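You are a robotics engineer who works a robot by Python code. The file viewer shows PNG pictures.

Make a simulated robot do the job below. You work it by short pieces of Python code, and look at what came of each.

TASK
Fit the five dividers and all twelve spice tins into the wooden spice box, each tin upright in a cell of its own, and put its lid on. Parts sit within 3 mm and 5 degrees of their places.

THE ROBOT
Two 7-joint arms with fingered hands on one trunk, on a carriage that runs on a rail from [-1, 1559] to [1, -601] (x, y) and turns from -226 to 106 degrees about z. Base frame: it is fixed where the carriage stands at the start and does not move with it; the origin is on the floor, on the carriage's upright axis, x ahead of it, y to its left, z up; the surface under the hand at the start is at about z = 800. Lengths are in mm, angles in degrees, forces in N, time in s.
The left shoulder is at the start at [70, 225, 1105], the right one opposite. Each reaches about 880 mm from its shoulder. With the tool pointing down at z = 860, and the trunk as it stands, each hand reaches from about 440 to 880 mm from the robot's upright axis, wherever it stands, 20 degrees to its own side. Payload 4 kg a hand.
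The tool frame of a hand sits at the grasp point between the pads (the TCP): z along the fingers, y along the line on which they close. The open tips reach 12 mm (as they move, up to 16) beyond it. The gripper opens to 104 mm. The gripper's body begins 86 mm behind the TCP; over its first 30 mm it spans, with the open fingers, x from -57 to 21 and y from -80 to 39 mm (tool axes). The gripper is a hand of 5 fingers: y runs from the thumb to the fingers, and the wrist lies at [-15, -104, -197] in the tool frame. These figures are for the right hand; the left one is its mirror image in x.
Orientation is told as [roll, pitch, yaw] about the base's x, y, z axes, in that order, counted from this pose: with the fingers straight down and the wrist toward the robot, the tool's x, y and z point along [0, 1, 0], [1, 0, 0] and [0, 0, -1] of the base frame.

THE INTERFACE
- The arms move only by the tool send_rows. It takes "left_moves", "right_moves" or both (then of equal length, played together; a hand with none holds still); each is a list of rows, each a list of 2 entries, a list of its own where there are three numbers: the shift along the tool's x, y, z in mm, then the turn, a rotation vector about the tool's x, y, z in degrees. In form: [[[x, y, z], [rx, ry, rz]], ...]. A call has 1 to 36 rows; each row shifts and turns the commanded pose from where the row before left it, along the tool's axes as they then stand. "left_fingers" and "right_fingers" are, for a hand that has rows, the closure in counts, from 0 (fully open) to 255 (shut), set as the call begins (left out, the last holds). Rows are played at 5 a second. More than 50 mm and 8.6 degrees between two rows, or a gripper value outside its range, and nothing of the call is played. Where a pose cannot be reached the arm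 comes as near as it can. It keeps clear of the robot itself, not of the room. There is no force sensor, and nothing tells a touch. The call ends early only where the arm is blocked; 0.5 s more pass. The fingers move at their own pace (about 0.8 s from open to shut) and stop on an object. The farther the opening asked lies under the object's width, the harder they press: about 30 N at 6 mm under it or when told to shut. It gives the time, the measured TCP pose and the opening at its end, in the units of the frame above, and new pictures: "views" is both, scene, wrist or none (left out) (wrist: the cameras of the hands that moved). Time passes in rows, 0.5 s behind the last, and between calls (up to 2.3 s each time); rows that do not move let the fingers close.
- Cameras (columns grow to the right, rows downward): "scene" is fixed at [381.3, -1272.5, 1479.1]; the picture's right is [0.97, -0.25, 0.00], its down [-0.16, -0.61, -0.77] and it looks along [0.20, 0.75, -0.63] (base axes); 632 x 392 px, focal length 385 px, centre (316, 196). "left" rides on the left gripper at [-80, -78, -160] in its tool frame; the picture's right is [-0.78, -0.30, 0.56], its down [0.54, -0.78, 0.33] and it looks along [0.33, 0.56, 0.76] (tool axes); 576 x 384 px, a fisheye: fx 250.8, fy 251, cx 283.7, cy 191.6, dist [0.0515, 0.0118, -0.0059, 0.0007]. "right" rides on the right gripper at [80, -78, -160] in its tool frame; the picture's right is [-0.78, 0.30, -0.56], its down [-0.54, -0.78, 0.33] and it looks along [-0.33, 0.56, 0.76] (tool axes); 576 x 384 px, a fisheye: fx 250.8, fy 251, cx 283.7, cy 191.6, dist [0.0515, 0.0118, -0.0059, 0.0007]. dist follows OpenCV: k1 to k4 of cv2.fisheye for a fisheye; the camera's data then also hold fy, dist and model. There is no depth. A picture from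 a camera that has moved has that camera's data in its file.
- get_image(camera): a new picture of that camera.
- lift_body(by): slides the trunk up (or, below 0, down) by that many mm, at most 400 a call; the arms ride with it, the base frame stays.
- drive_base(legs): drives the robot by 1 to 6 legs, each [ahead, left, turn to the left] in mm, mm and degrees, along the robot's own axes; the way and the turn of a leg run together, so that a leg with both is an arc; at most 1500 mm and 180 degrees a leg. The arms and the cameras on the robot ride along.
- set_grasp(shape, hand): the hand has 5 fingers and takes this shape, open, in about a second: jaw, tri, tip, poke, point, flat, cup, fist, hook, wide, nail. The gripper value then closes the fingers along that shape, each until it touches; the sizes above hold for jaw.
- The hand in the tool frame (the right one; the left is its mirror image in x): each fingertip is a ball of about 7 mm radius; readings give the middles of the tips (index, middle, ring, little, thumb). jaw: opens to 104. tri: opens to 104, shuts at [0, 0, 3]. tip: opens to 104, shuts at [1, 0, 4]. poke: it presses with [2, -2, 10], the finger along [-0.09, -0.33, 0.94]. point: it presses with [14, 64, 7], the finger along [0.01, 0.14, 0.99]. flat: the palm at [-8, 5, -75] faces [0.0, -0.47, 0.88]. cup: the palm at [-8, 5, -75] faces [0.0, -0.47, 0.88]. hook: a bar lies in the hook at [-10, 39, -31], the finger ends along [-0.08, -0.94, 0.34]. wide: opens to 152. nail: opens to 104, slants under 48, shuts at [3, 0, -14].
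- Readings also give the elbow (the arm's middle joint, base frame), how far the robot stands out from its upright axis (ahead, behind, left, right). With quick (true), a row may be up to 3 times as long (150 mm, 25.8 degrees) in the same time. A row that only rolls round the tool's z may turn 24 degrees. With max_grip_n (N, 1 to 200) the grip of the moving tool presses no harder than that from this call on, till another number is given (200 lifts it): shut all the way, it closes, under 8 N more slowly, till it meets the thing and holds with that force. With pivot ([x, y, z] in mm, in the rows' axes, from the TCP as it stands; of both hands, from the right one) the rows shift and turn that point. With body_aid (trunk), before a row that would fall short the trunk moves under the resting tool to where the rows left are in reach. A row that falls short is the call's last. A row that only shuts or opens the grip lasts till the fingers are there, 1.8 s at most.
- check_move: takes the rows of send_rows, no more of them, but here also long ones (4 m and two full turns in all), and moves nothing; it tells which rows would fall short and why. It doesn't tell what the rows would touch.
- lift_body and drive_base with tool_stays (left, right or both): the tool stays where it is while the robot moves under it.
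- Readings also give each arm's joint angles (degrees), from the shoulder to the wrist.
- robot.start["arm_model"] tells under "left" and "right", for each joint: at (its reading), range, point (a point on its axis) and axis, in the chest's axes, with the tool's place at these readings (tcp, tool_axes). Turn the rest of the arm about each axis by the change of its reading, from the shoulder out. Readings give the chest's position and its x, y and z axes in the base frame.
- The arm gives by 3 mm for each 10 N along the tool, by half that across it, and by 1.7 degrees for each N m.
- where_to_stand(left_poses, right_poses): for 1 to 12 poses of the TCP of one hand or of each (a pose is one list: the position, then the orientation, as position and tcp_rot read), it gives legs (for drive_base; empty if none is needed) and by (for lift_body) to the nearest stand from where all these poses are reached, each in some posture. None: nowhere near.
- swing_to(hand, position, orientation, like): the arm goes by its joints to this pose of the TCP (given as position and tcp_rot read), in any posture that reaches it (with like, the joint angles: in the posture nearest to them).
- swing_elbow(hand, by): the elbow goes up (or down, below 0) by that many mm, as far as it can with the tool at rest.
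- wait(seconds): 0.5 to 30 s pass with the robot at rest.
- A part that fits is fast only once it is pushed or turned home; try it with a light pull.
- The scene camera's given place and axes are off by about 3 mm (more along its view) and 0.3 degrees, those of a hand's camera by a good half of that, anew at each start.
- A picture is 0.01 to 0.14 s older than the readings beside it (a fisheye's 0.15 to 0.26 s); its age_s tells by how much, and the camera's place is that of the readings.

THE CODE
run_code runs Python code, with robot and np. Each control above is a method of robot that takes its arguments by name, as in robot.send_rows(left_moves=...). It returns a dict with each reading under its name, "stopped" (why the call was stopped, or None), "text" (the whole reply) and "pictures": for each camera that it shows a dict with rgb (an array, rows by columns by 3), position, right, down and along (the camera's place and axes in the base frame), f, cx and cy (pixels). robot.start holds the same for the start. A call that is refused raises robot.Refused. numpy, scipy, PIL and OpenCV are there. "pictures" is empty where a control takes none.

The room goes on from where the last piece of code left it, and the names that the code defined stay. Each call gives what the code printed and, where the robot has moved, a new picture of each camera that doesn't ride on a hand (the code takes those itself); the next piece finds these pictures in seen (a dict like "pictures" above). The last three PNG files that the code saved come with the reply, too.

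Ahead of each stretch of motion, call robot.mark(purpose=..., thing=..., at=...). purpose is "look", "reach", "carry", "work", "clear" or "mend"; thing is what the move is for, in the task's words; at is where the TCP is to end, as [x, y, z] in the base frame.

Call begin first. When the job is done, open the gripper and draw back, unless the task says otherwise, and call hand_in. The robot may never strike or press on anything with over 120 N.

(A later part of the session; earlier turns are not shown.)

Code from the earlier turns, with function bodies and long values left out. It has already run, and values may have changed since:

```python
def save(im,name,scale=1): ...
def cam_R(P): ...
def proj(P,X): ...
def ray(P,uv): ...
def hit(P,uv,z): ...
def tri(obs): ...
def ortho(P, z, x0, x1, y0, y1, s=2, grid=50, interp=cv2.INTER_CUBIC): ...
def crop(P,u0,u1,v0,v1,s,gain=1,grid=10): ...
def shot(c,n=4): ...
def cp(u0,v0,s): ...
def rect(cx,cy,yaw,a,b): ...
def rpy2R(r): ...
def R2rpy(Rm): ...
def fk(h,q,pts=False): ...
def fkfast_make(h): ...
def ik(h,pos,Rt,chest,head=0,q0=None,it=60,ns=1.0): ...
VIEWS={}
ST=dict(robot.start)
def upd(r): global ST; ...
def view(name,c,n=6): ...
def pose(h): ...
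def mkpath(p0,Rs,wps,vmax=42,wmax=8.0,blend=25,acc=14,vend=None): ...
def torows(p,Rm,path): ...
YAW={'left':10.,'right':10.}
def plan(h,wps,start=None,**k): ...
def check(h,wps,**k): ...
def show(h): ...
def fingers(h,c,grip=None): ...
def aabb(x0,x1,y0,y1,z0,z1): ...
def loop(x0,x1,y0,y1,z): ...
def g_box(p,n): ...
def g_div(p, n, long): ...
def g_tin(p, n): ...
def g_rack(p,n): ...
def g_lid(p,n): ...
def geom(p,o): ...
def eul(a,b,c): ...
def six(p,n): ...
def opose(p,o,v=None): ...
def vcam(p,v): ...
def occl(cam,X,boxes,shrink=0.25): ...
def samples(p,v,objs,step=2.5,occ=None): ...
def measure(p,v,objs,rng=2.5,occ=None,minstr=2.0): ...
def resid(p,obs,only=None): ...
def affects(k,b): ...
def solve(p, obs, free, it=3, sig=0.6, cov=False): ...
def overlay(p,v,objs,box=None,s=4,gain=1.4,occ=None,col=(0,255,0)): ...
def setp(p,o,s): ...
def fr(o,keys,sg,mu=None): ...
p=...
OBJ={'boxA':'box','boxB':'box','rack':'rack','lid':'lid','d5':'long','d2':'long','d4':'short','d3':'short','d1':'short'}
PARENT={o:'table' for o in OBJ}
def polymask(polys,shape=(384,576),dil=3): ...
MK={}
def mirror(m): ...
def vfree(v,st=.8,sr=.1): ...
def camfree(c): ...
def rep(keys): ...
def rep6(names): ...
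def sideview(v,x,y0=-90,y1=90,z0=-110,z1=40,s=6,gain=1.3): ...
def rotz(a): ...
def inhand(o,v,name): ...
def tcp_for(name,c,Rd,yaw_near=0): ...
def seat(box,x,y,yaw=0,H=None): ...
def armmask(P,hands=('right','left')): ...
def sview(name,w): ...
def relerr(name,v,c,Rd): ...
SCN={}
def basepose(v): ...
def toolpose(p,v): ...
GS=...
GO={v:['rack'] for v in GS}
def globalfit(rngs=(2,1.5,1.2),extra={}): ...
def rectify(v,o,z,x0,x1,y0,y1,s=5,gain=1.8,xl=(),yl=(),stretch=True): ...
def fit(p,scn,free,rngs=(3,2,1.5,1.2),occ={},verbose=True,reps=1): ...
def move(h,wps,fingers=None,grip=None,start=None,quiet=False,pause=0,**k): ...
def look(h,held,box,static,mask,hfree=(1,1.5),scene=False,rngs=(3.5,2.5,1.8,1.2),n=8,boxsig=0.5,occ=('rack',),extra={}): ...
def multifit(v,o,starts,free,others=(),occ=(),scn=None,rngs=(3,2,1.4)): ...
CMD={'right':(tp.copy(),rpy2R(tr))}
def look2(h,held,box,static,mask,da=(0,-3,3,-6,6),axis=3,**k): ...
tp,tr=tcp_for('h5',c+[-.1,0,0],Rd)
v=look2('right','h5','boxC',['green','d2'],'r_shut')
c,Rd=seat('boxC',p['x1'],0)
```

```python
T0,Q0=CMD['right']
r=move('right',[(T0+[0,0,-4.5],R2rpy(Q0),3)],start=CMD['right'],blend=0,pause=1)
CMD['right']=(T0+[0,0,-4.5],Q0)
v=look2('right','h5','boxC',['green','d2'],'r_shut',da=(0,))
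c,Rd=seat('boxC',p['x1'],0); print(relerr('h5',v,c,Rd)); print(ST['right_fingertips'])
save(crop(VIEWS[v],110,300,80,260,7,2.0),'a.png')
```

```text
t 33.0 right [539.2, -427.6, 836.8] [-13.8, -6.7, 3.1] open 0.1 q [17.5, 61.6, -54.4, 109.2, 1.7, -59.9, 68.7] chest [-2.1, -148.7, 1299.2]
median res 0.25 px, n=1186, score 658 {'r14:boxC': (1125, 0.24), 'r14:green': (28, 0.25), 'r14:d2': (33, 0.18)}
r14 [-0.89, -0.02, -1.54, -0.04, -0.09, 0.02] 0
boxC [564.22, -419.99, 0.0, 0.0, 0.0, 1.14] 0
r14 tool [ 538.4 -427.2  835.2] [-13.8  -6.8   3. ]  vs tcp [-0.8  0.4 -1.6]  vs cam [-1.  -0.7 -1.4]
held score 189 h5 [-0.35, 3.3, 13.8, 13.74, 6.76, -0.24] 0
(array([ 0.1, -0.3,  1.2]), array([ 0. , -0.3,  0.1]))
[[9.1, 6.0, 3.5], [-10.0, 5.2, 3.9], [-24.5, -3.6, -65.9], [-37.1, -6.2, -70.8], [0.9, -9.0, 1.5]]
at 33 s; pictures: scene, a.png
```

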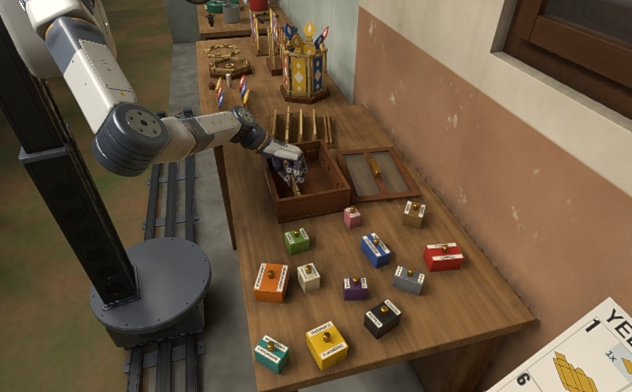

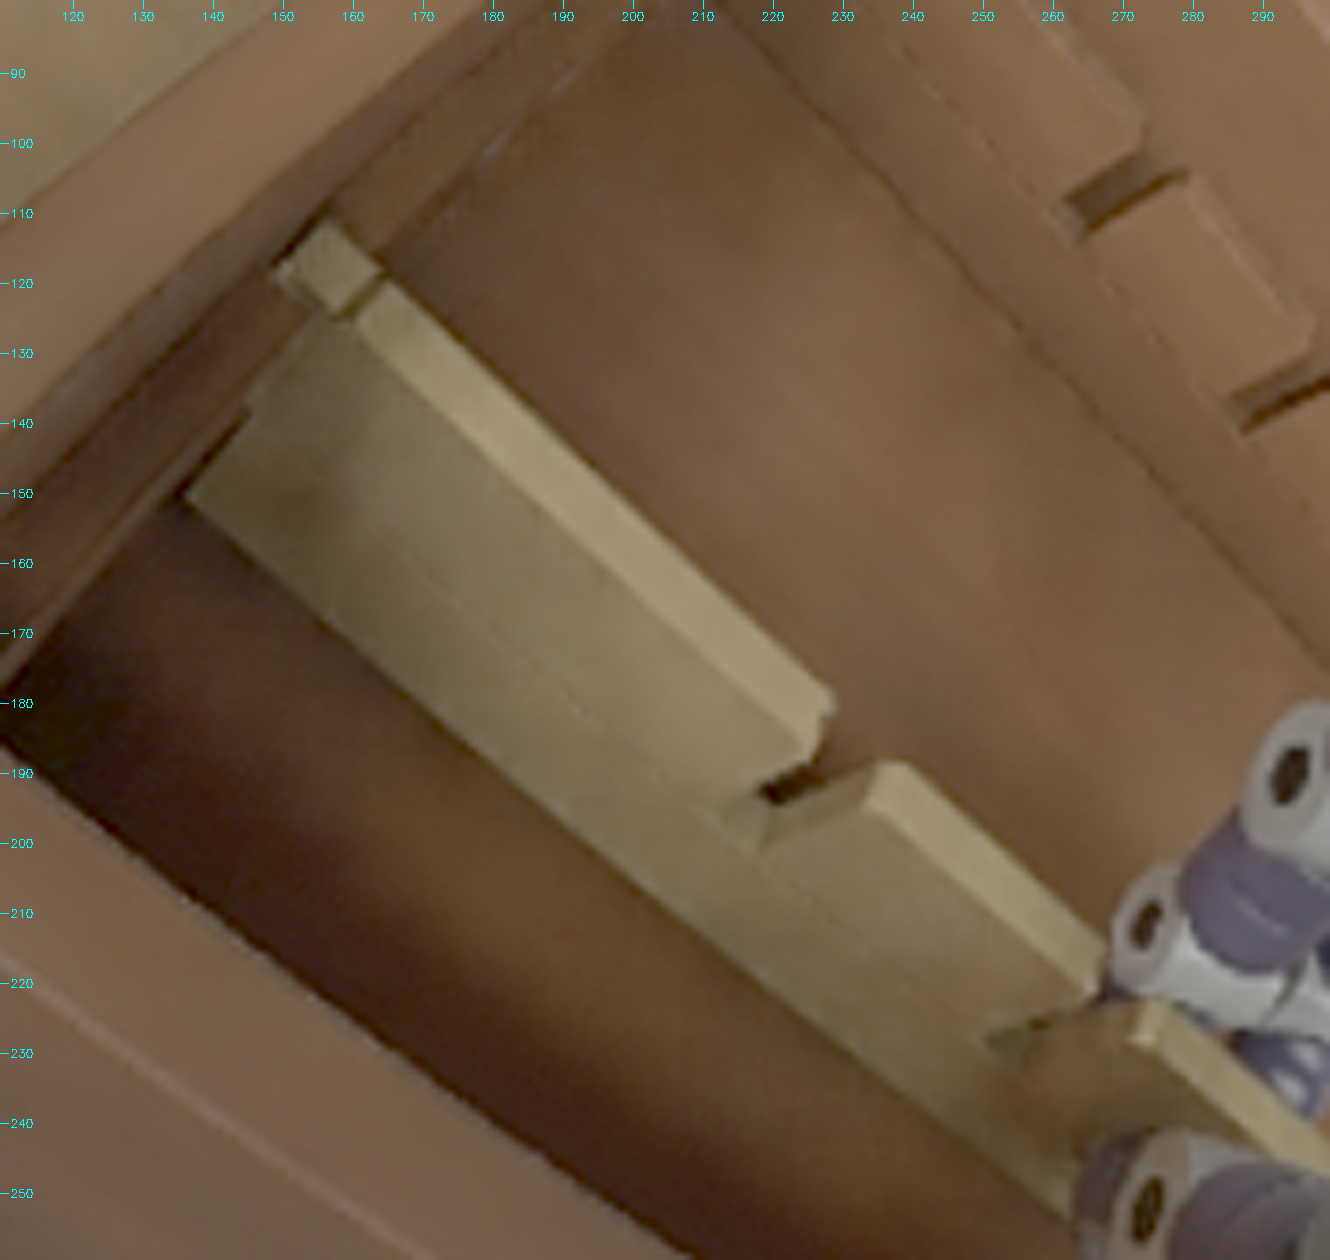

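```python
robot.mark(purpose='clear',thing='first long divider',at=[540,-420,930])
r=fingers('right',218)
T0,Q0=CMD['right']; r0=R2rpy(Q0)
r=move('right',[(T0+[0,0,30],r0,16),((545,-415,935),(0,0,-8))],start=CMD['right'],blend=12,pause=1)
OBJ['e1']='long'; PARENT['e1']='boxC'; setp(p,'e1',[p['x1'],0,0,0,0,0])
MK['r_15']=MK['r_25']|MK['r_shut']
v=look('right',None,'boxC',['e1','green','d1','d2','d3','d4'],'r_15',extra={**fr('e1','xyz',1),**fr('e1','abc',1)}); rep6(['e1'])
save(overlay(p,v,['boxC','e1']),'a.png')
```

```text
t 34.3 right [537.8, -427.9, 833.1] [-13.8, -6.6, 3.1] open 17.1 q [17.4, 61.5, -54.5, 108.9, 1.6, -59.7, 68.7] chest [-0.5, -149.9, 1297.9]
[[7.4, 14.6, 3.8], [-9.2, 15.4, 4.2], [-25.2, -6.1, -57.1], [-36.8, -8.1, -64.2], [-0.2, -15.6, 2.9]]
t 36.2 right [544.6, -416.1, 936.9] [-0.4, -0.1, -8.0] open 17.1 q [25.4, 69.2, -46.4, 118.0, 29.3, -66.7, 69.7] chest [-0.6, -149.8, 1298.1]
median res 0.18 px, n=1421, score 787 {'r15:boxC': (948, 0.24), 'r15:e1': (146, 0.12), 'r15:green': (49, 0.33), 'r15:d1': (23, 0.27), 'r15:d2': (87, 0.07), 'r15:d3': (80, 0.07), 'r15:d4': (88, 0.08)}
r15 [0.88, -0.6, -1.92, 0.1, 0.01, -0.01] 0
boxC [564.15, -420.22, 0.0, 0.0, 0.0, 1.22] 0
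r15 tool [ 545.7 -416.3  935.4] [-0.3 -0.1 -8.1]  vs tcp [ 1.1 -0.2 -1.5]  vs cam [ 0.4 -1.3 -2.7]
e1 [-27.73, -0.57, 0.5, 0.06, -0.02, 0.02] 0
at 36 s; pictures: scene, a.png
```

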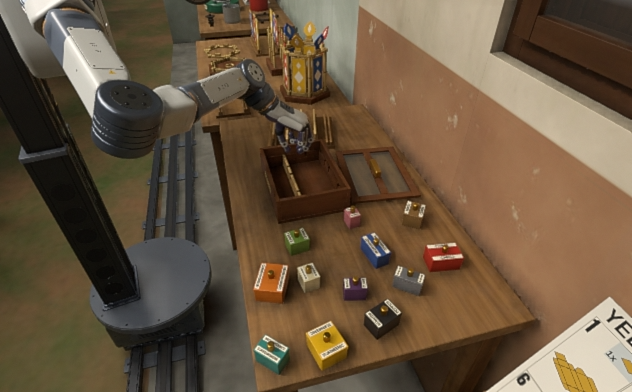

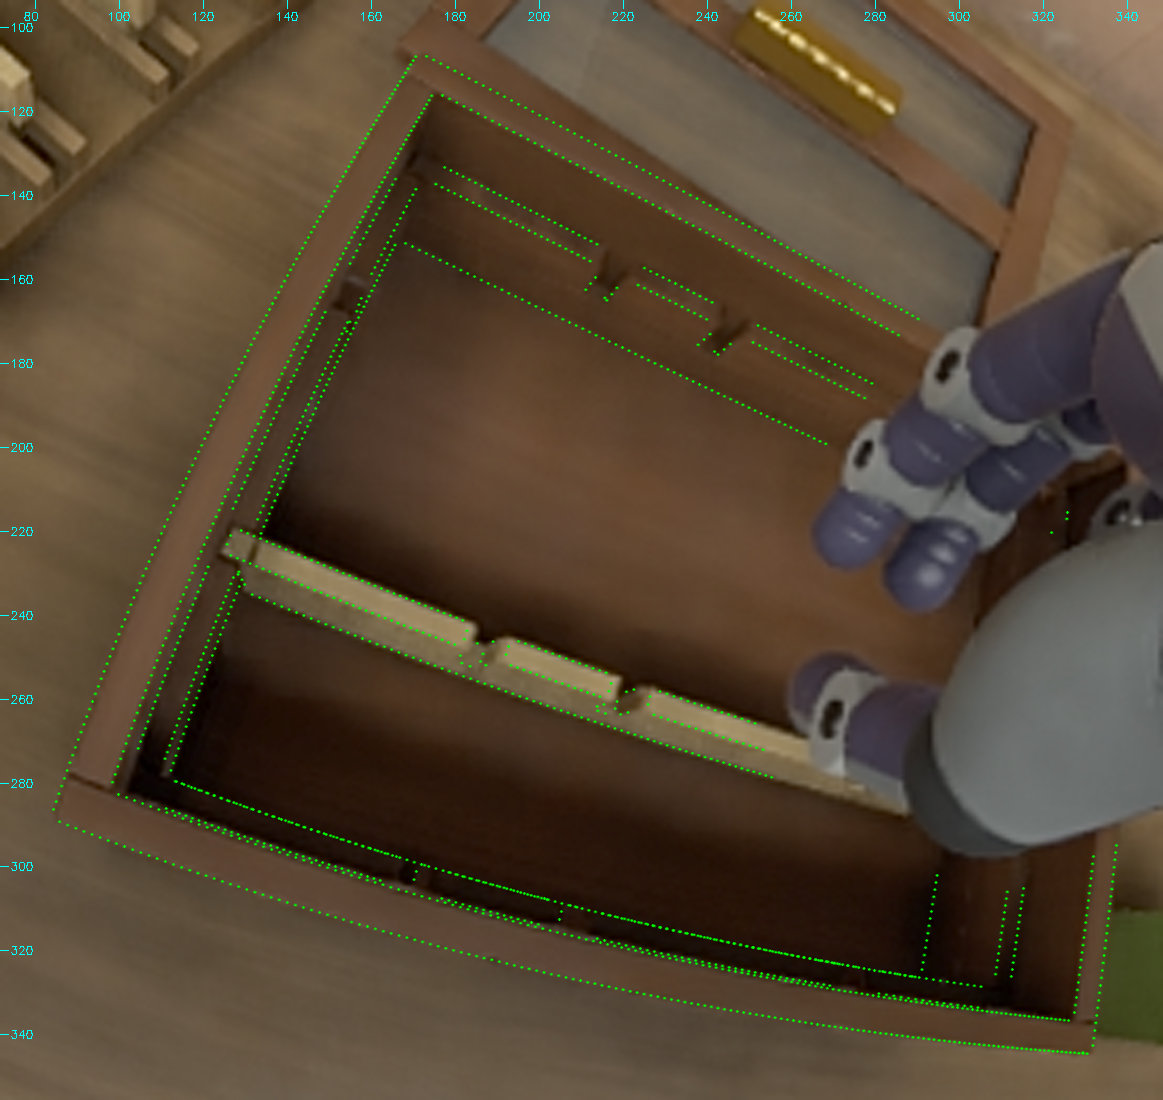

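```python
c,Rd=opose(p,'d2'); g2=c+Rd@[0,-5,-7.5]+[1.5,-.35,0]; print(g2)
robot.mark(purpose='reach',thing='second long divider',at=[float(x) for x in g2.round(0)])
r=upd(robot.drive_base(legs=[[-58,-118,32]])); print(r['text'])
YAW['right']=ST['right_tcp_rot'][2]; YAW['left']=ST['left_tcp_rot'][2]
r=check('right',[(g2+[0,0,35],(0,0,-13)),(g2,(0,0,-13))])
```

```text
[ 589.8 -103.4  842. ]
t: 38.3
left_position: [481.7, 118.6, 1264.8]
left_tcp_rot: [0.0, 0.0, 41.8]
left_opening: 103.4
left_shape: jaw
left_fingertips: [[-5.8, 58.4, 4.3], [11.4, 59.3, 3.8], [28.6, 60.1, -0.2], [43.2, 57.6, -19.4], [-0.5, -59.2, 1.7]]
left_joint angles: [77.6, -3.8, -39.0, 79.4, 23.7, -112.8, 43.1]
left_elbow: [177.7, 133.3, 1240.0]
right_position: [603.9, -217.6, 936.0]
right_tcp_rot: [-0.5, 0.0, 23.8]
right_opening: 17.1
right_shape: tri
right_fingertips: [[7.4, 14.6, 3.8], [-9.2, 15.4, 4.2], [-24.5, -6.9, -56.4], [-36.0, -8.7, -62.0], [-0.2, -15.6, 2.9]]
right_joint angles: [25.4, 69.1, -46.4, 117.9, 29.2, -66.7, 69.7]
right_elbow: [465.1, -586.6, 1182.0]
trunk travel left (down, up): [-794.0, 146.0]
robot x, y, heading: [-1.7, -280.7, 41.5]
stands out: [1465.0, 456.0, 1619.0, 614.0]
chest position: [1.3, -278.3, 1299.1]
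chest axes: [[0.7451, 0.667, -0.0003], [-0.667, 0.7451, -0.0004], [0.0, 0.0005, 1.0]]
8 rows: every row is in reach
right fingertips at the last pose, as now bent (base frame): [[606.0, -99.0, 839.0], [603.0, -116.0, 839.0], [578.0, -127.0, 899.0], [575.0, -137.0, 905.0], [575.0, -100.0, 840.0]]
at 38 s; pictures: scene
```

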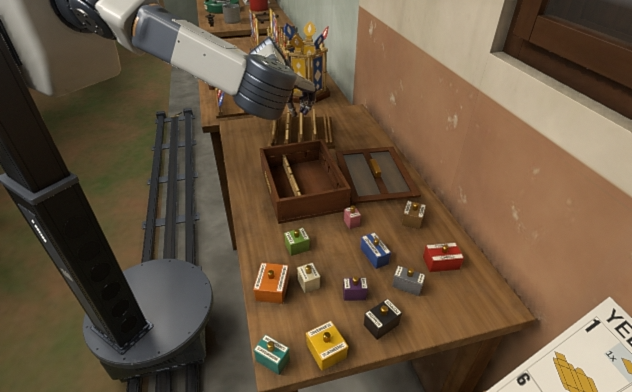

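```python
r=move('right',[(g2+[0,0,28],(0,0,-13))],pause=1)
v=look('right',None,'boxC',['d1','d2','d3','d4'],'r_15',rngs=(4,3,2,1.3))
save(overlay(p,v,['boxC','d1','d2','d3','d4'],occ=['rack']),'a.png')
```

```text
t 40.3 right [591.1, -103.7, 868.7] [0.3, 0.2, -12.8] open 17.1 q [33.2, 33.1, -49.9, 95.1, 8.8, -97.7, 94.6] chest [0.3, -278.5, 1299.9]
median res 0.14 px, n=589, score 472 {'r16:boxC': (48, 0.19), 'r16:d1': (247, 0.11), 'r16:d2': (144, 0.2), 'r16:d3': (74, 0.13), 'r16:d4': (76, 0.13)}
r16 [-0.52, -1.38, 0.32, -0.43, -0.08, 0.19] 0
boxC [564.53, -419.88, 0.0, 0.0, 0.0, 0.97] 0
r16 tool [ 590.9 -104.8  869.6] [ -0.1   0.  -12.7]  vs tcp [-0.2 -1.1  0.9]  vs cam [-1.1 -1.9 -0.8]
at 40 s; pictures: scene, a.png
```

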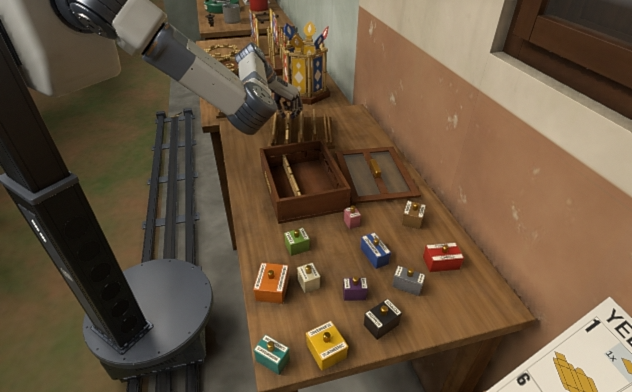

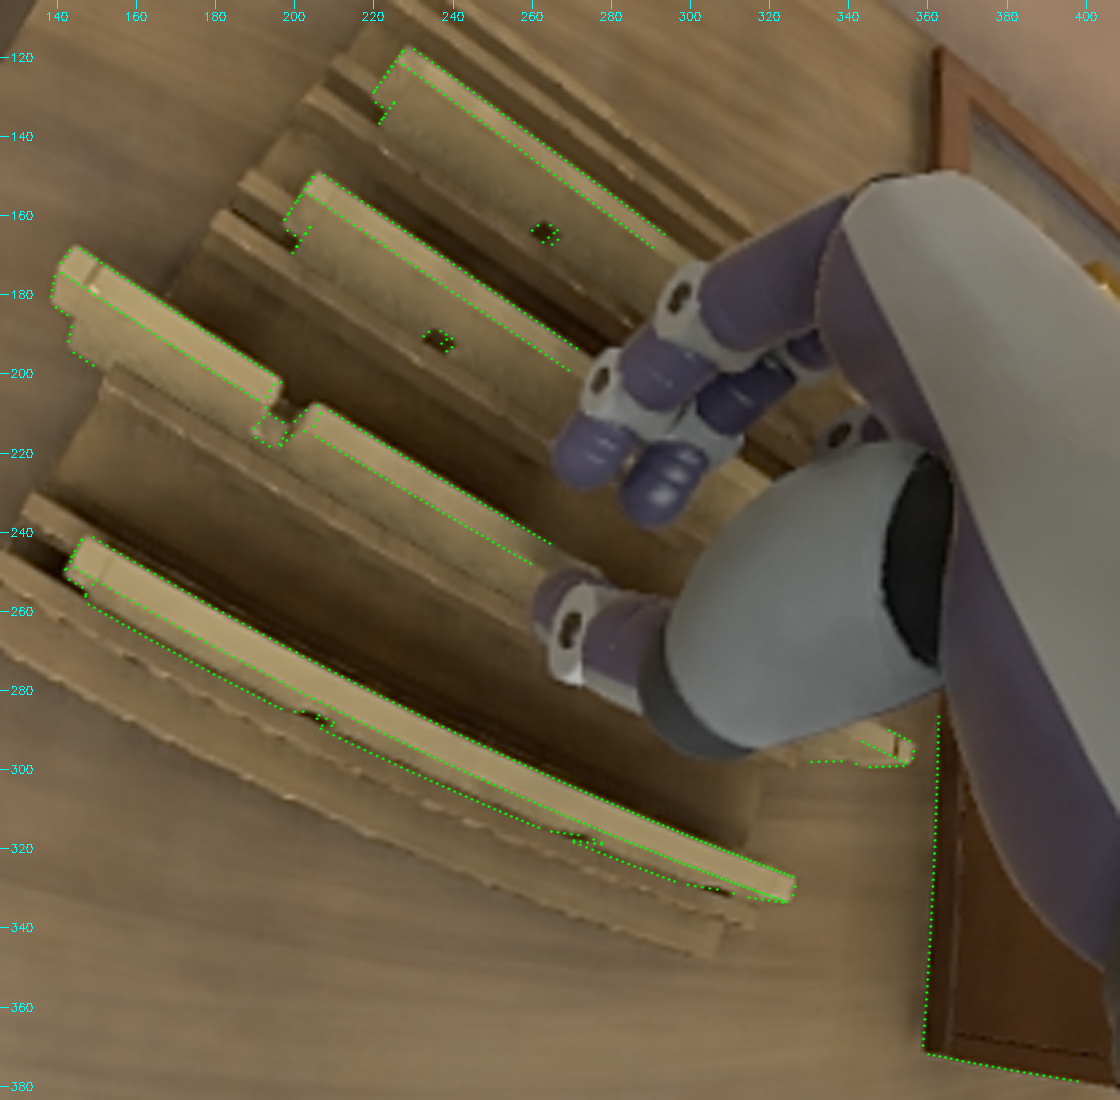

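```python
setp(p,'boxC',[564.15,-420.25,0,0,0,1.2])
r=move('right',[(g2+[0,0,16],(0,0,-13),10),(g2,(0,0,-13),8)],start=toolpose(p,v),blend=5,fingers=218)
CMD['right']=(g2.copy(),rpy2R((0,0,-13)))
r=fingers('right',255,grip=20)
OBJ['h2']='long'; PARENT['h2']='hand'; setp(p,'h2',[-1.6,-5,7.5,0,0,180])
c,Rd=seat('boxC',p['x2'],0); tp,tr=tcp_for('h2',c,Rd,181); print(tp,tr)
W2=[(g2+[0,0,32],(0,0,-13),14),(g2+[0,-10,84],(0,0,-10)),(tp+[-8,30,84],(0,0,168)),(tp+[0,0,66],tr,20)]
r=check('right',W2,start=CMD['right'],blend=15)
```

```text
t 41.5 right [589.1, -101.7, 843.3] [0.4, 0.1, -13.5] open 17.1 q [32.3, 32.0, -51.6, 91.2, 7.5, -94.2, 96.6] chest [1.6, -278.7, 1300.3]
t 43.0 right [589.1, -101.7, 843.0] [0.4, 0.1, -13.5] open 2.9 q [32.3, 32.0, -51.6, 91.2, 7.5, -94.2, 96.6] chest [1.6, -278.7, 1300.3]
[[7.4, 6.8, 3.0], [-8.1, 7.6, 2.6], [-24.8, -7.4, -60.0], [-36.2, -6.9, -65.6], [-0.2, -8.6, 2.2]]
[ 603.2 -424.4  839. ] [  0.    0.  181.2]
31 rows: every row is in reach
right fingertips at the last pose, as now bent (base frame): [[594.0, -431.0, 903.0], [594.0, -416.0, 903.0], [608.0, -399.0, 966.0], [608.0, -388.0, 972.0], [609.0, -423.0, 904.0]]
at 43 s; pictures: scene
```

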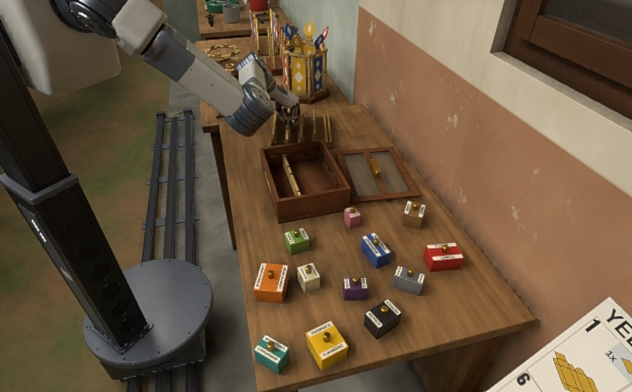

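```python
robot.mark(purpose='carry',thing='second long divider',at=[float(x) for x in tp.round(0)])
W2[-1]=(tp+[0,0,70],tr,20)
r=move('right',W2,start=CMD['right'],blend=15,pause=2)
v=look2('right','h2','boxC',['e1','d1','d3','d4','green'],'r_shut',da=(0,-2,2),rngs=(5,3.5,2.5,1.8,1.2))
c,Rd=seat('boxC',p['x2'],0); print(relerr('h2',v,c,Rd)); print(ST['right_fingertips'])
save(overlay(p,v,['boxC','h2','e1','d1','d3','d4','green','pink','blue','cream'],occ=['rack']),'a.png')
```

```text
t 49.8 right [601.6, -423.4, 910.6] [-0.2, 0.0, -179.2] open 2.9 q [33.5, 74.4, -52.3, 77.8, 104.3, -98.8, -141.2] chest [1.9, -279.5, 1301.4]
median res 0.22 px, n=1195, score 795 {'r17:boxC': (916, 0.21), 'r17:e1': (123, 0.28), 'r17:d3': (24, 0.34), 'r17:d4': (45, 0.08), 'r17:green': (87, 0.27)}
r17 [-1.29, -2.61, -1.78, 0.07, -0.02, 0.07] 0
boxC [564.12, -420.33, 0.0, 0.0, 0.0, 1.19] 0
r17 tool [ 600.9 -426.3  908.7] [  -0.3    0.  -179.2]  vs tcp [-0.7 -2.9 -1.9]  vs cam [-2.3 -2.  -1.5]
held score 166 h2 [-0.47, -6.6, 7.29, 0.8, -3.22, 177.47] 0
(array([-3.4, -0.2, 69.5]), array([ 1.1, -3.2, -2.9]))
[[7.2, 7.0, 3.8], [-10.7, 7.0, 3.4], [-24.1, -4.2, -66.2], [-37.4, -4.6, -70.2], [-1.6, -7.6, 1.5]]
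at 50 s; pictures: scene, a.png
```

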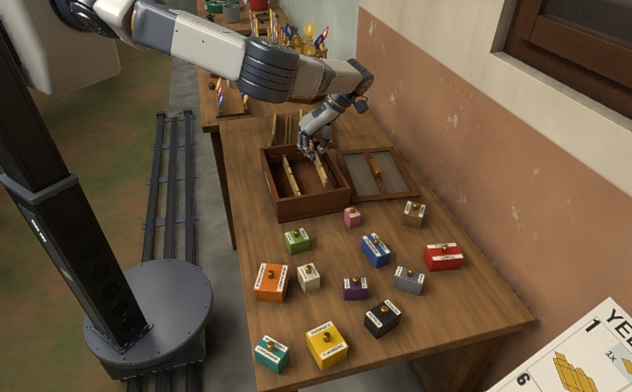

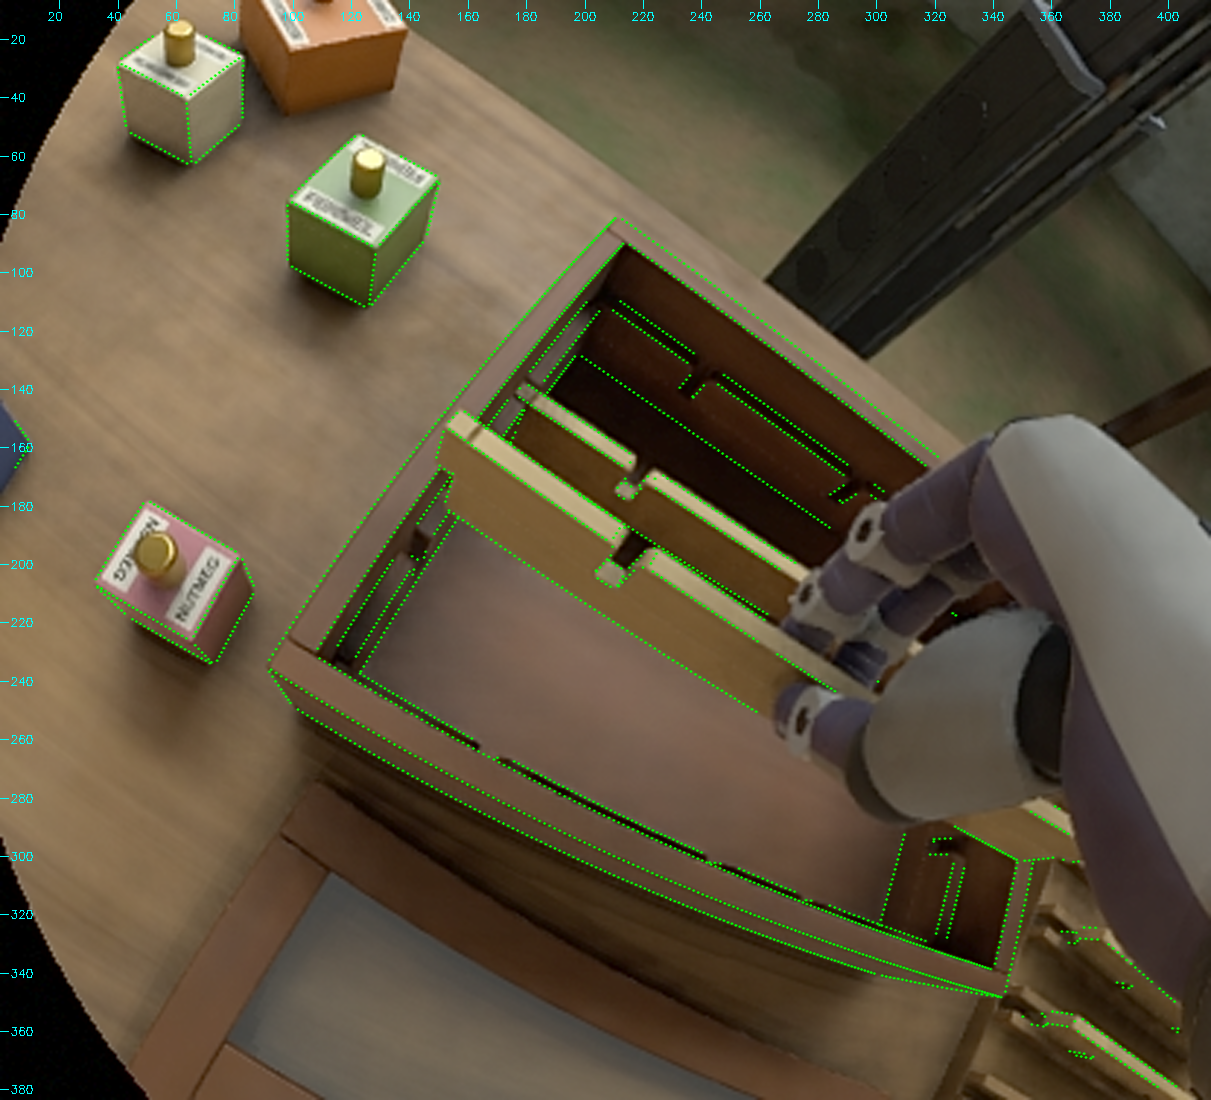

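```python
GS.update({'r15':['boxC','e1','green','d1','d2','d3','d4','lid'],'r16':['boxC','d1','d2','d3','d4'],'r17':['boxC','e1','h2','d3','d4','green','pink','cream','orange','lid'],'s17':['h2']})
for v_ in ['r5','r6']: GS[v_]=[o for o in GS[v_] if o!='h5']; GO[v_]=['rack','h5']
GS.pop('s5'); GS.pop('s6')
setp(p,'h5',[-1.85,6.24,7.29,.37,-.3,-.95])
for v_ in ['r15','r16','r17']: GO[v_]=['rack']
GO['s17']=['boxC']
obs,sd=globalfit(extra={**fr('e1','xy',1),'e1.c':(0,.3)}); rep6(['boxC','h2','e1']); p['e1.z']=0
c,Rd=seat('boxC',p['x2'],0); print(relerr('h2','r17',c,Rd))
save(overlay(p,'r17',['boxC','h2','e1'],(80,250,70,260),6.5,1.6),'a.png'); save(overlay(p,'s17',['boxC','h2','e1'],(250,360,120,230),10),'b.png')
```

```text
median res 0.18 px, n=17059, score 10599 
z0=800.21, hx=96.00, hy=127.19, wt=8.68, lt=6.10, zt=74.83, zl=46.69, zf=10.72, sw=6.92, zs=27.53, y1=52.99, y2=15.12, y3=-65.05, x1=-28.07, x2=40.24, th=6.15, H=35.66, LL=234.32, LS=172.56, tab=5.77, ht=17.43, dsw=6.42, hs=18.55, ch=2.00, zr=13.61, tH=38.62, kr=7.50, kh=18.00, tc1=53.00, tc2=29.13, tc3=70.73, tc4=40.72, tr1=45.92, tr2=58.77, tr3=34.47, la=96.31, lb=127.64, lth=5.00, lf=21.06, lm=11.25, hw=10.00, hl=32.00, hh=25.00, lz=12.33
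right [1.09, 1.75, -0.57, 0.04, -0.05, 0.13] -0.01
left [0.76, -1.29, 0.22, -0.08, -0.02, -0.11] 0.02
scene [-0.75, 4.75, -1.11, 0.01, -0.11, -0.2] 0.05
r0 vs tcp [-0.3 -1.1  0.3] vs cam [-0.7 -1.1  0.5] rot [-0.01, 0.0, -0.01]
r1 vs tcp [-0.4 -0.5  0.4] vs cam [-0.1 -1.3  0.2] rot [-0.04, 0.01, -0.07]
r2 vs tcp [-1.4  0.1  0.8] vs cam [-1.6 -0.5  1. ] rot [0.03, 0.02, -0.08]
r3 vs tcp [ 0.5  0.  -0.3] vs cam [ 1.   1.2 -0.7] rot [0.0, 0.01, -0.0]
l0 vs tcp [-0.4  0.7  0.1] vs cam [ 0.1 -1.1  0. ] rot [-0.01, -0.01, 0.01]
l1 vs tcp [ 1.  -0.1 -0.2] vs cam [-1.6  0.3 -0. ] rot [0.0, -0.01, 0.01]
r4 vs tcp [ 0.2 -0.4 -1.7] vs cam [-0.9 -0.6  0. ] rot [-0.01, -0.06, -0.02]
r5 vs tcp [1.2 2.2 1. ] vs cam [1.1 3.  1.3] rot [0.02, -0.07, -0.05]
r6 vs tcp [0.8 0.6 0.8] vs cam [-0.1  0.1  0.2] rot [0.12, 0.05, 0.06]
r15 vs tcp [ 0.8 -0.2 -1.1] vs cam [ 0.1 -1.3 -2.3] rot [0.14, 0.05, -0.04]
r16 vs tcp [-0.4 -0.7  1.7] vs cam [-1.2 -1.5 -0. ] rot [-0.24, 0.05, 0.14]
r17 vs tcp [ 0.4 -1.1 -1.5] vs cam [-1.2 -0.2 -1.1] rot [0.02, 0.0, 0.03]
boxC [564.61, -419.42, 0.0, 0.0, 0.0, 1.13] 0
h2 [-0.03, -5.89, 7.32, 0.62, -3.09, 177.53] 0
e1 [-27.93, -0.68, 0.5, 0.06, -0.02, -0.03] 0
(array([-2.9,  0. , 69.9]), array([ 0.9, -3.1, -2.8]))
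at 50 s; pictures: a.png, b.png
```

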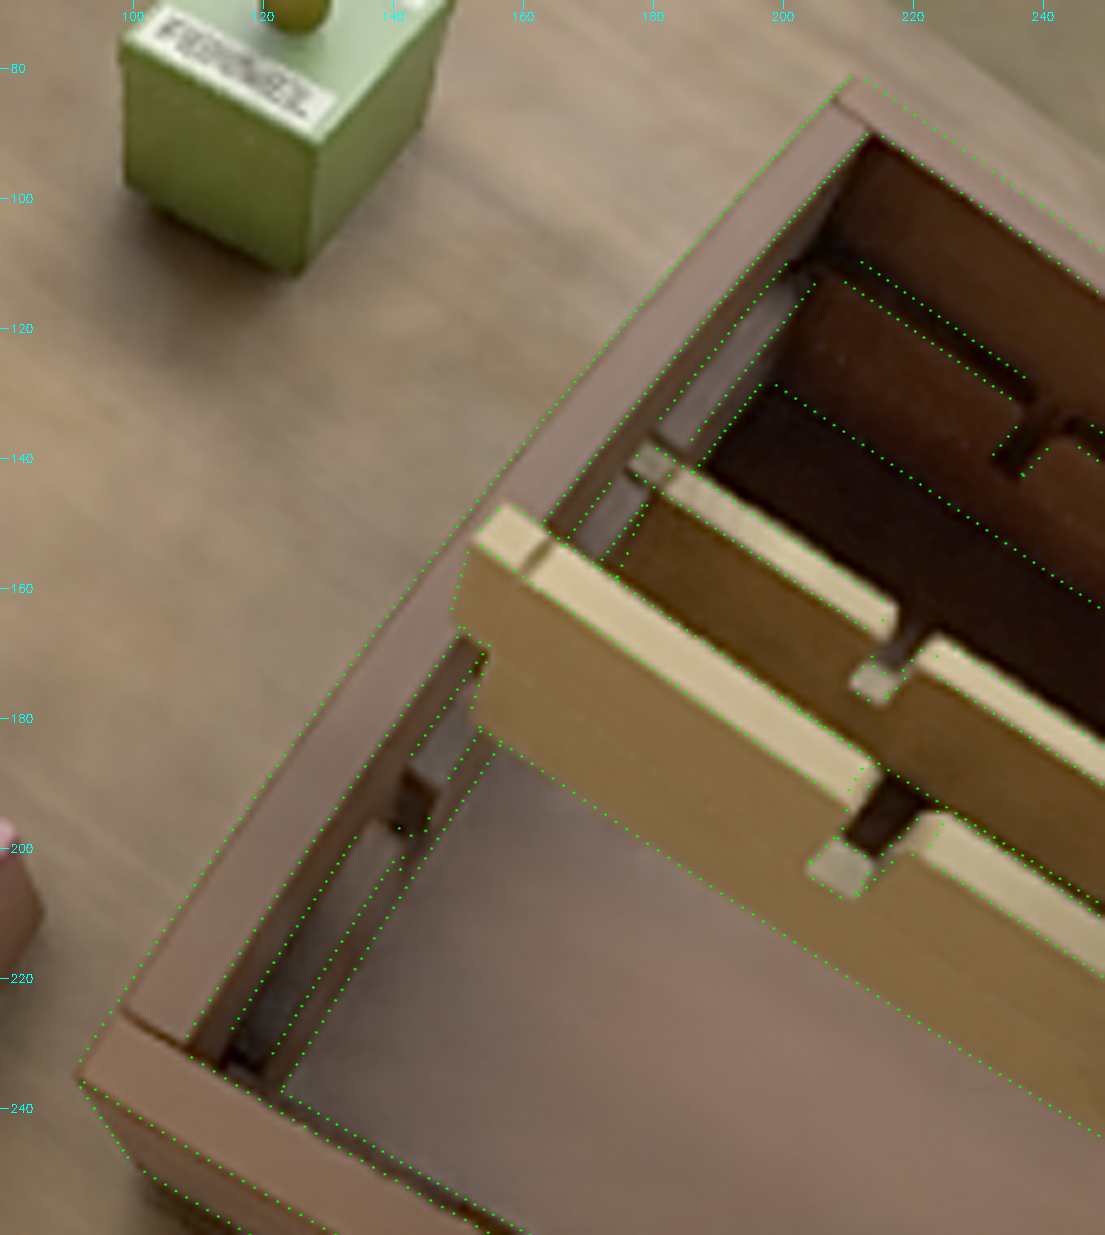

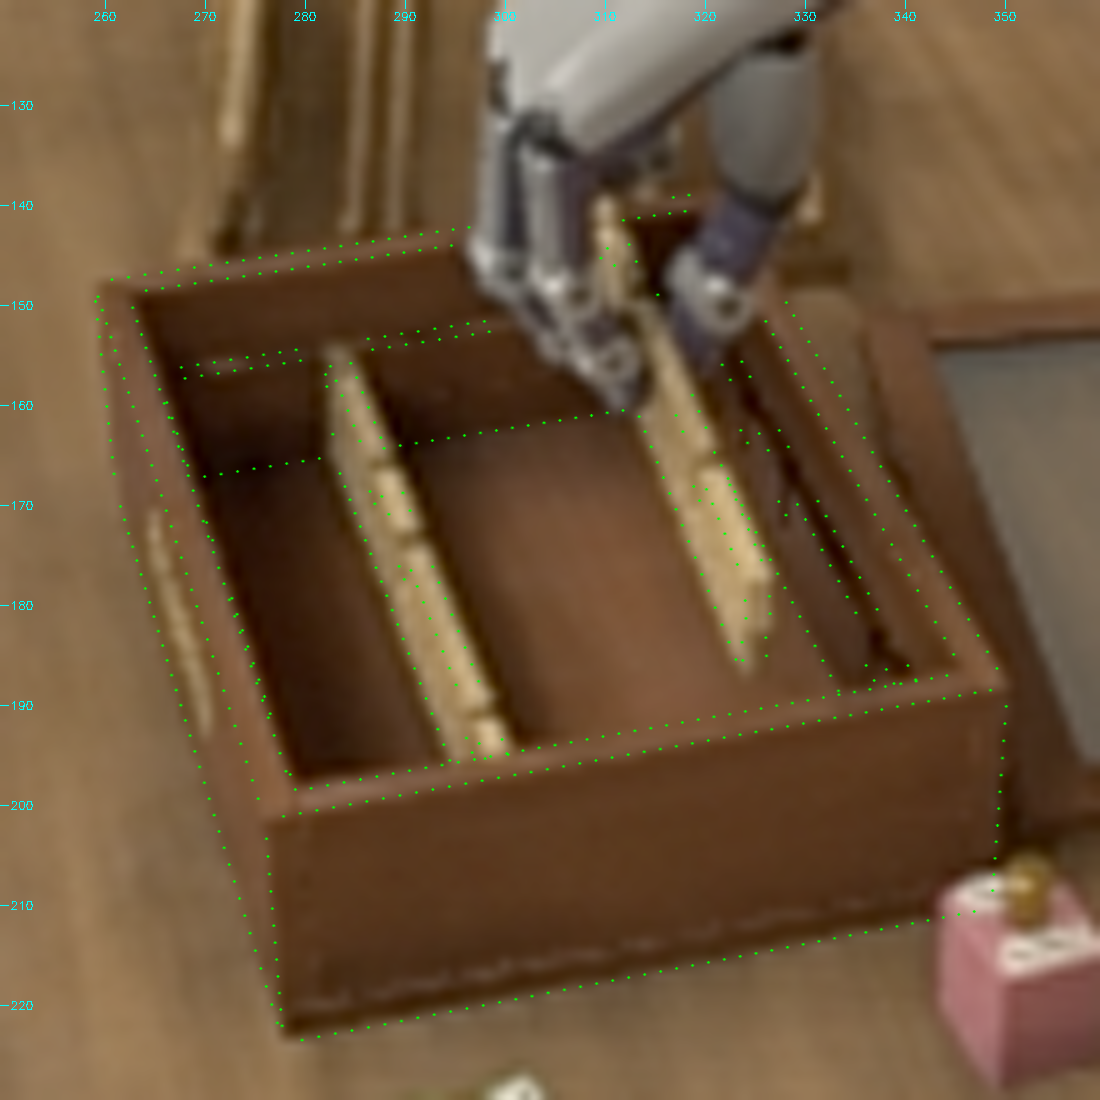

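```python
c,Rd=seat('boxC',p['x2'],0); tp,tr=tcp_for('h2',c,Rd,181); print(tp,tr)
r=check('right',[(tp+[0,0,49.5],tr,8),(tp,tr,8)],start=toolpose(p,'r17'),blend=0)
r=move('right',[(tp+[0,0,49.5],tr,8)],start=toolpose(p,'r17'),blend=0,pause=2)
v=look2('right','h2','boxC',['e1','d3','d4','green','pink','cream'],'r_shut',da=(0,-2,2),boxsig=.3)
c,Rd=seat('boxC',p['x2'],0); print(relerr('h2',v,c,Rd))
save(overlay(p,v,['boxC','h2','e1'],(50,390,50,380),4),'a.png')
```

```text
[ 604.8 -424.6  839.3] [  0.5  -3.1 183.6]
10 rows: every row is in reach
right fingertips at the last pose, as now bent (base frame): [[597.0, -431.0, 836.0], [596.0, -413.0, 837.0], [610.0, -397.0, 905.0], [610.0, -385.0, 910.0], [612.0, -422.0, 838.0]]
t 50.9 right [602.8, -423.6, 890.0] [0.7, -3.0, -176.5] open 2.9 q [34.8, 69.6, -53.5, 71.5, 101.3, -102.6, -145.1] chest [2.0, -279.4, 1301.4]
median res 0.21 px, n=1293, score 876 {'r18:boxC': (873, 0.22), 'r18:e1': (132, 0.17), 'r18:d3': (13, 0.41), 'r18:d4': (26, 0.15), 'r18:green': (87, 0.16), 'r18:pink': (93, 0.23), 'r18:cream': (69, 0.19)}
r18 [0.19, -1.28, -1.84, 0.02, 0.09, -0.03] 0
boxC [564.42, -419.48, 0.0, 0.0, 0.0, 1.13] 0
r18 tool [ 603.6 -424.9  888.2] [   0.6   -3.1 -176.6]  vs tcp [ 0.8 -1.3 -1.8]  vs cam [-1.  -1.1 -1.9]
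held score 168 h2 [0.02, -6.05, 7.34, 0.5, -3.26, 177.77] 0
(array([-1.1, -0.1, 48.9]), array([-0.2, -0.2,  0.1]))
at 51 s; pictures: scene, a.png
```

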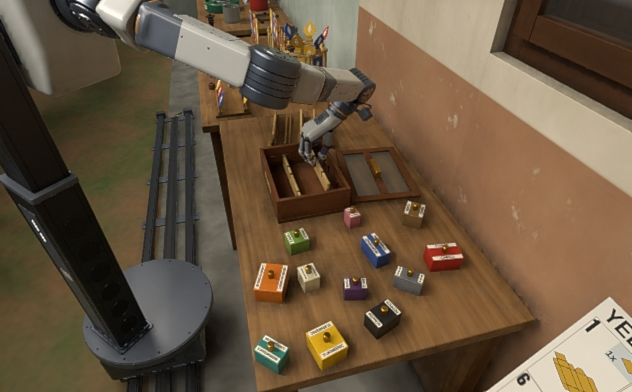

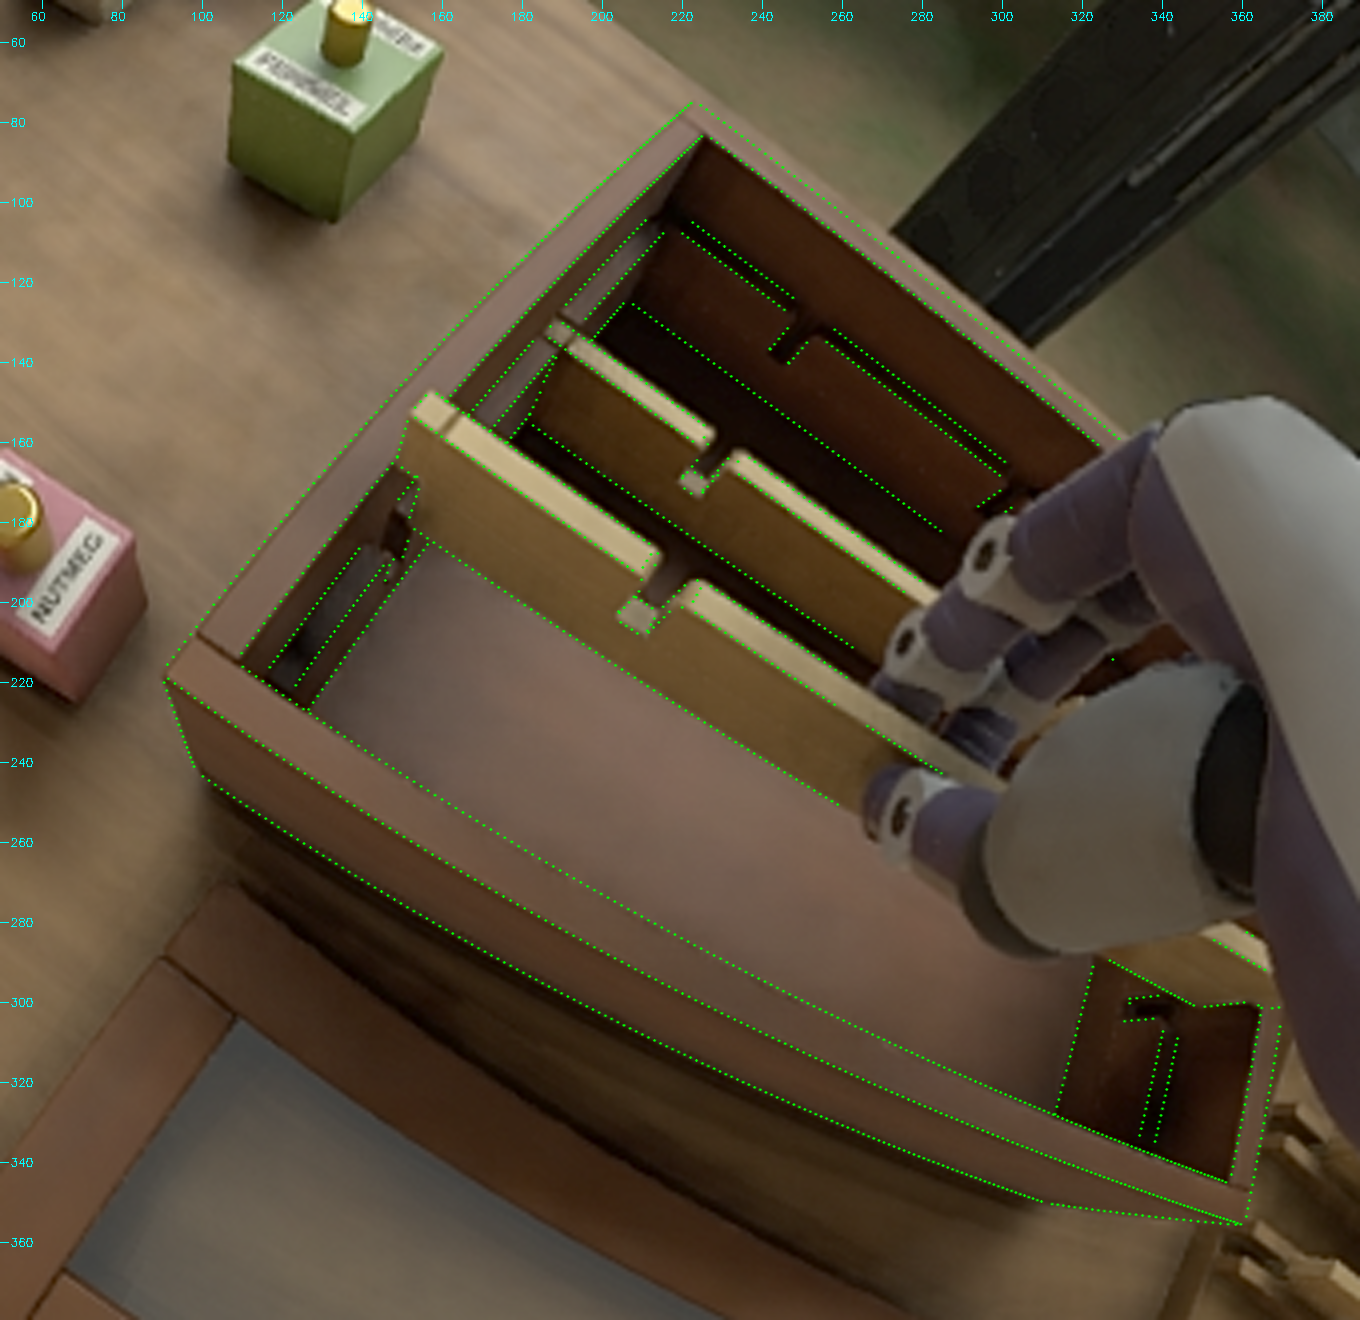

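```python
c,Rd=seat('boxC',p['x2'],0); tp,tr=tcp_for('h2',c,Rd,181); print(tp,tr)
r=move('right',[(tp+[0,0,46],tr,3),(tp+[0,0,21],tr,7)],start=toolpose(p,v),blend=0,pause=2)
v=look2('right','h2','boxC',['e1','d4','green','pink','cream'],'r_shut',da=(0,-2,2,-4,4),boxsig=.3)
c,Rd=seat('boxC',p['x2'],0); print(relerr('h2',v,c,Rd))
save(overlay(p,v,['boxC','h2','e1'],(50,410,30,380),3.8),'a.png')
```

```text
[ 604.6 -424.8  839.3] [  0.4  -3.3 183.3]
t 52.4 right [604.0, -423.5, 861.5] [0.2, -2.9, -176.5] open 1.9 q [33.8, 66.7, -54.0, 67.3, 99.7, -100.6, -147.9] chest [1.9, -279.4, 1301.4]
median res 0.26 px, n=1335, score 867 {'r19:boxC': (941, 0.27), 'r19:e1': (138, 0.27), 'r19:d4': (16, 0.27), 'r19:green': (94, 0.16), 'r19:pink': (101, 0.22), 'r19:cream': (45, 0.23)}
r19 [0.78, -1.22, -1.0, 0.04, 0.07, -0.04] 0
boxC [564.55, -419.45, 0.0, 0.0, 0.0, 1.1] 0
r19 tool [ 605.3 -424.5  860.6] [   0.1   -3.  -176.6]  vs tcp [ 1.3 -1.  -0.9]  vs cam [-0.1 -1.6 -1.1]
held score 165 h2 [-0.18, -5.59, 7.47, -0.3, -3.05, 179.88] 0
(array([ 0.7, -0.2, 21.4]), array([-0.4, -0.1,  2.2]))
at 52 s; pictures: scene, a.png
```

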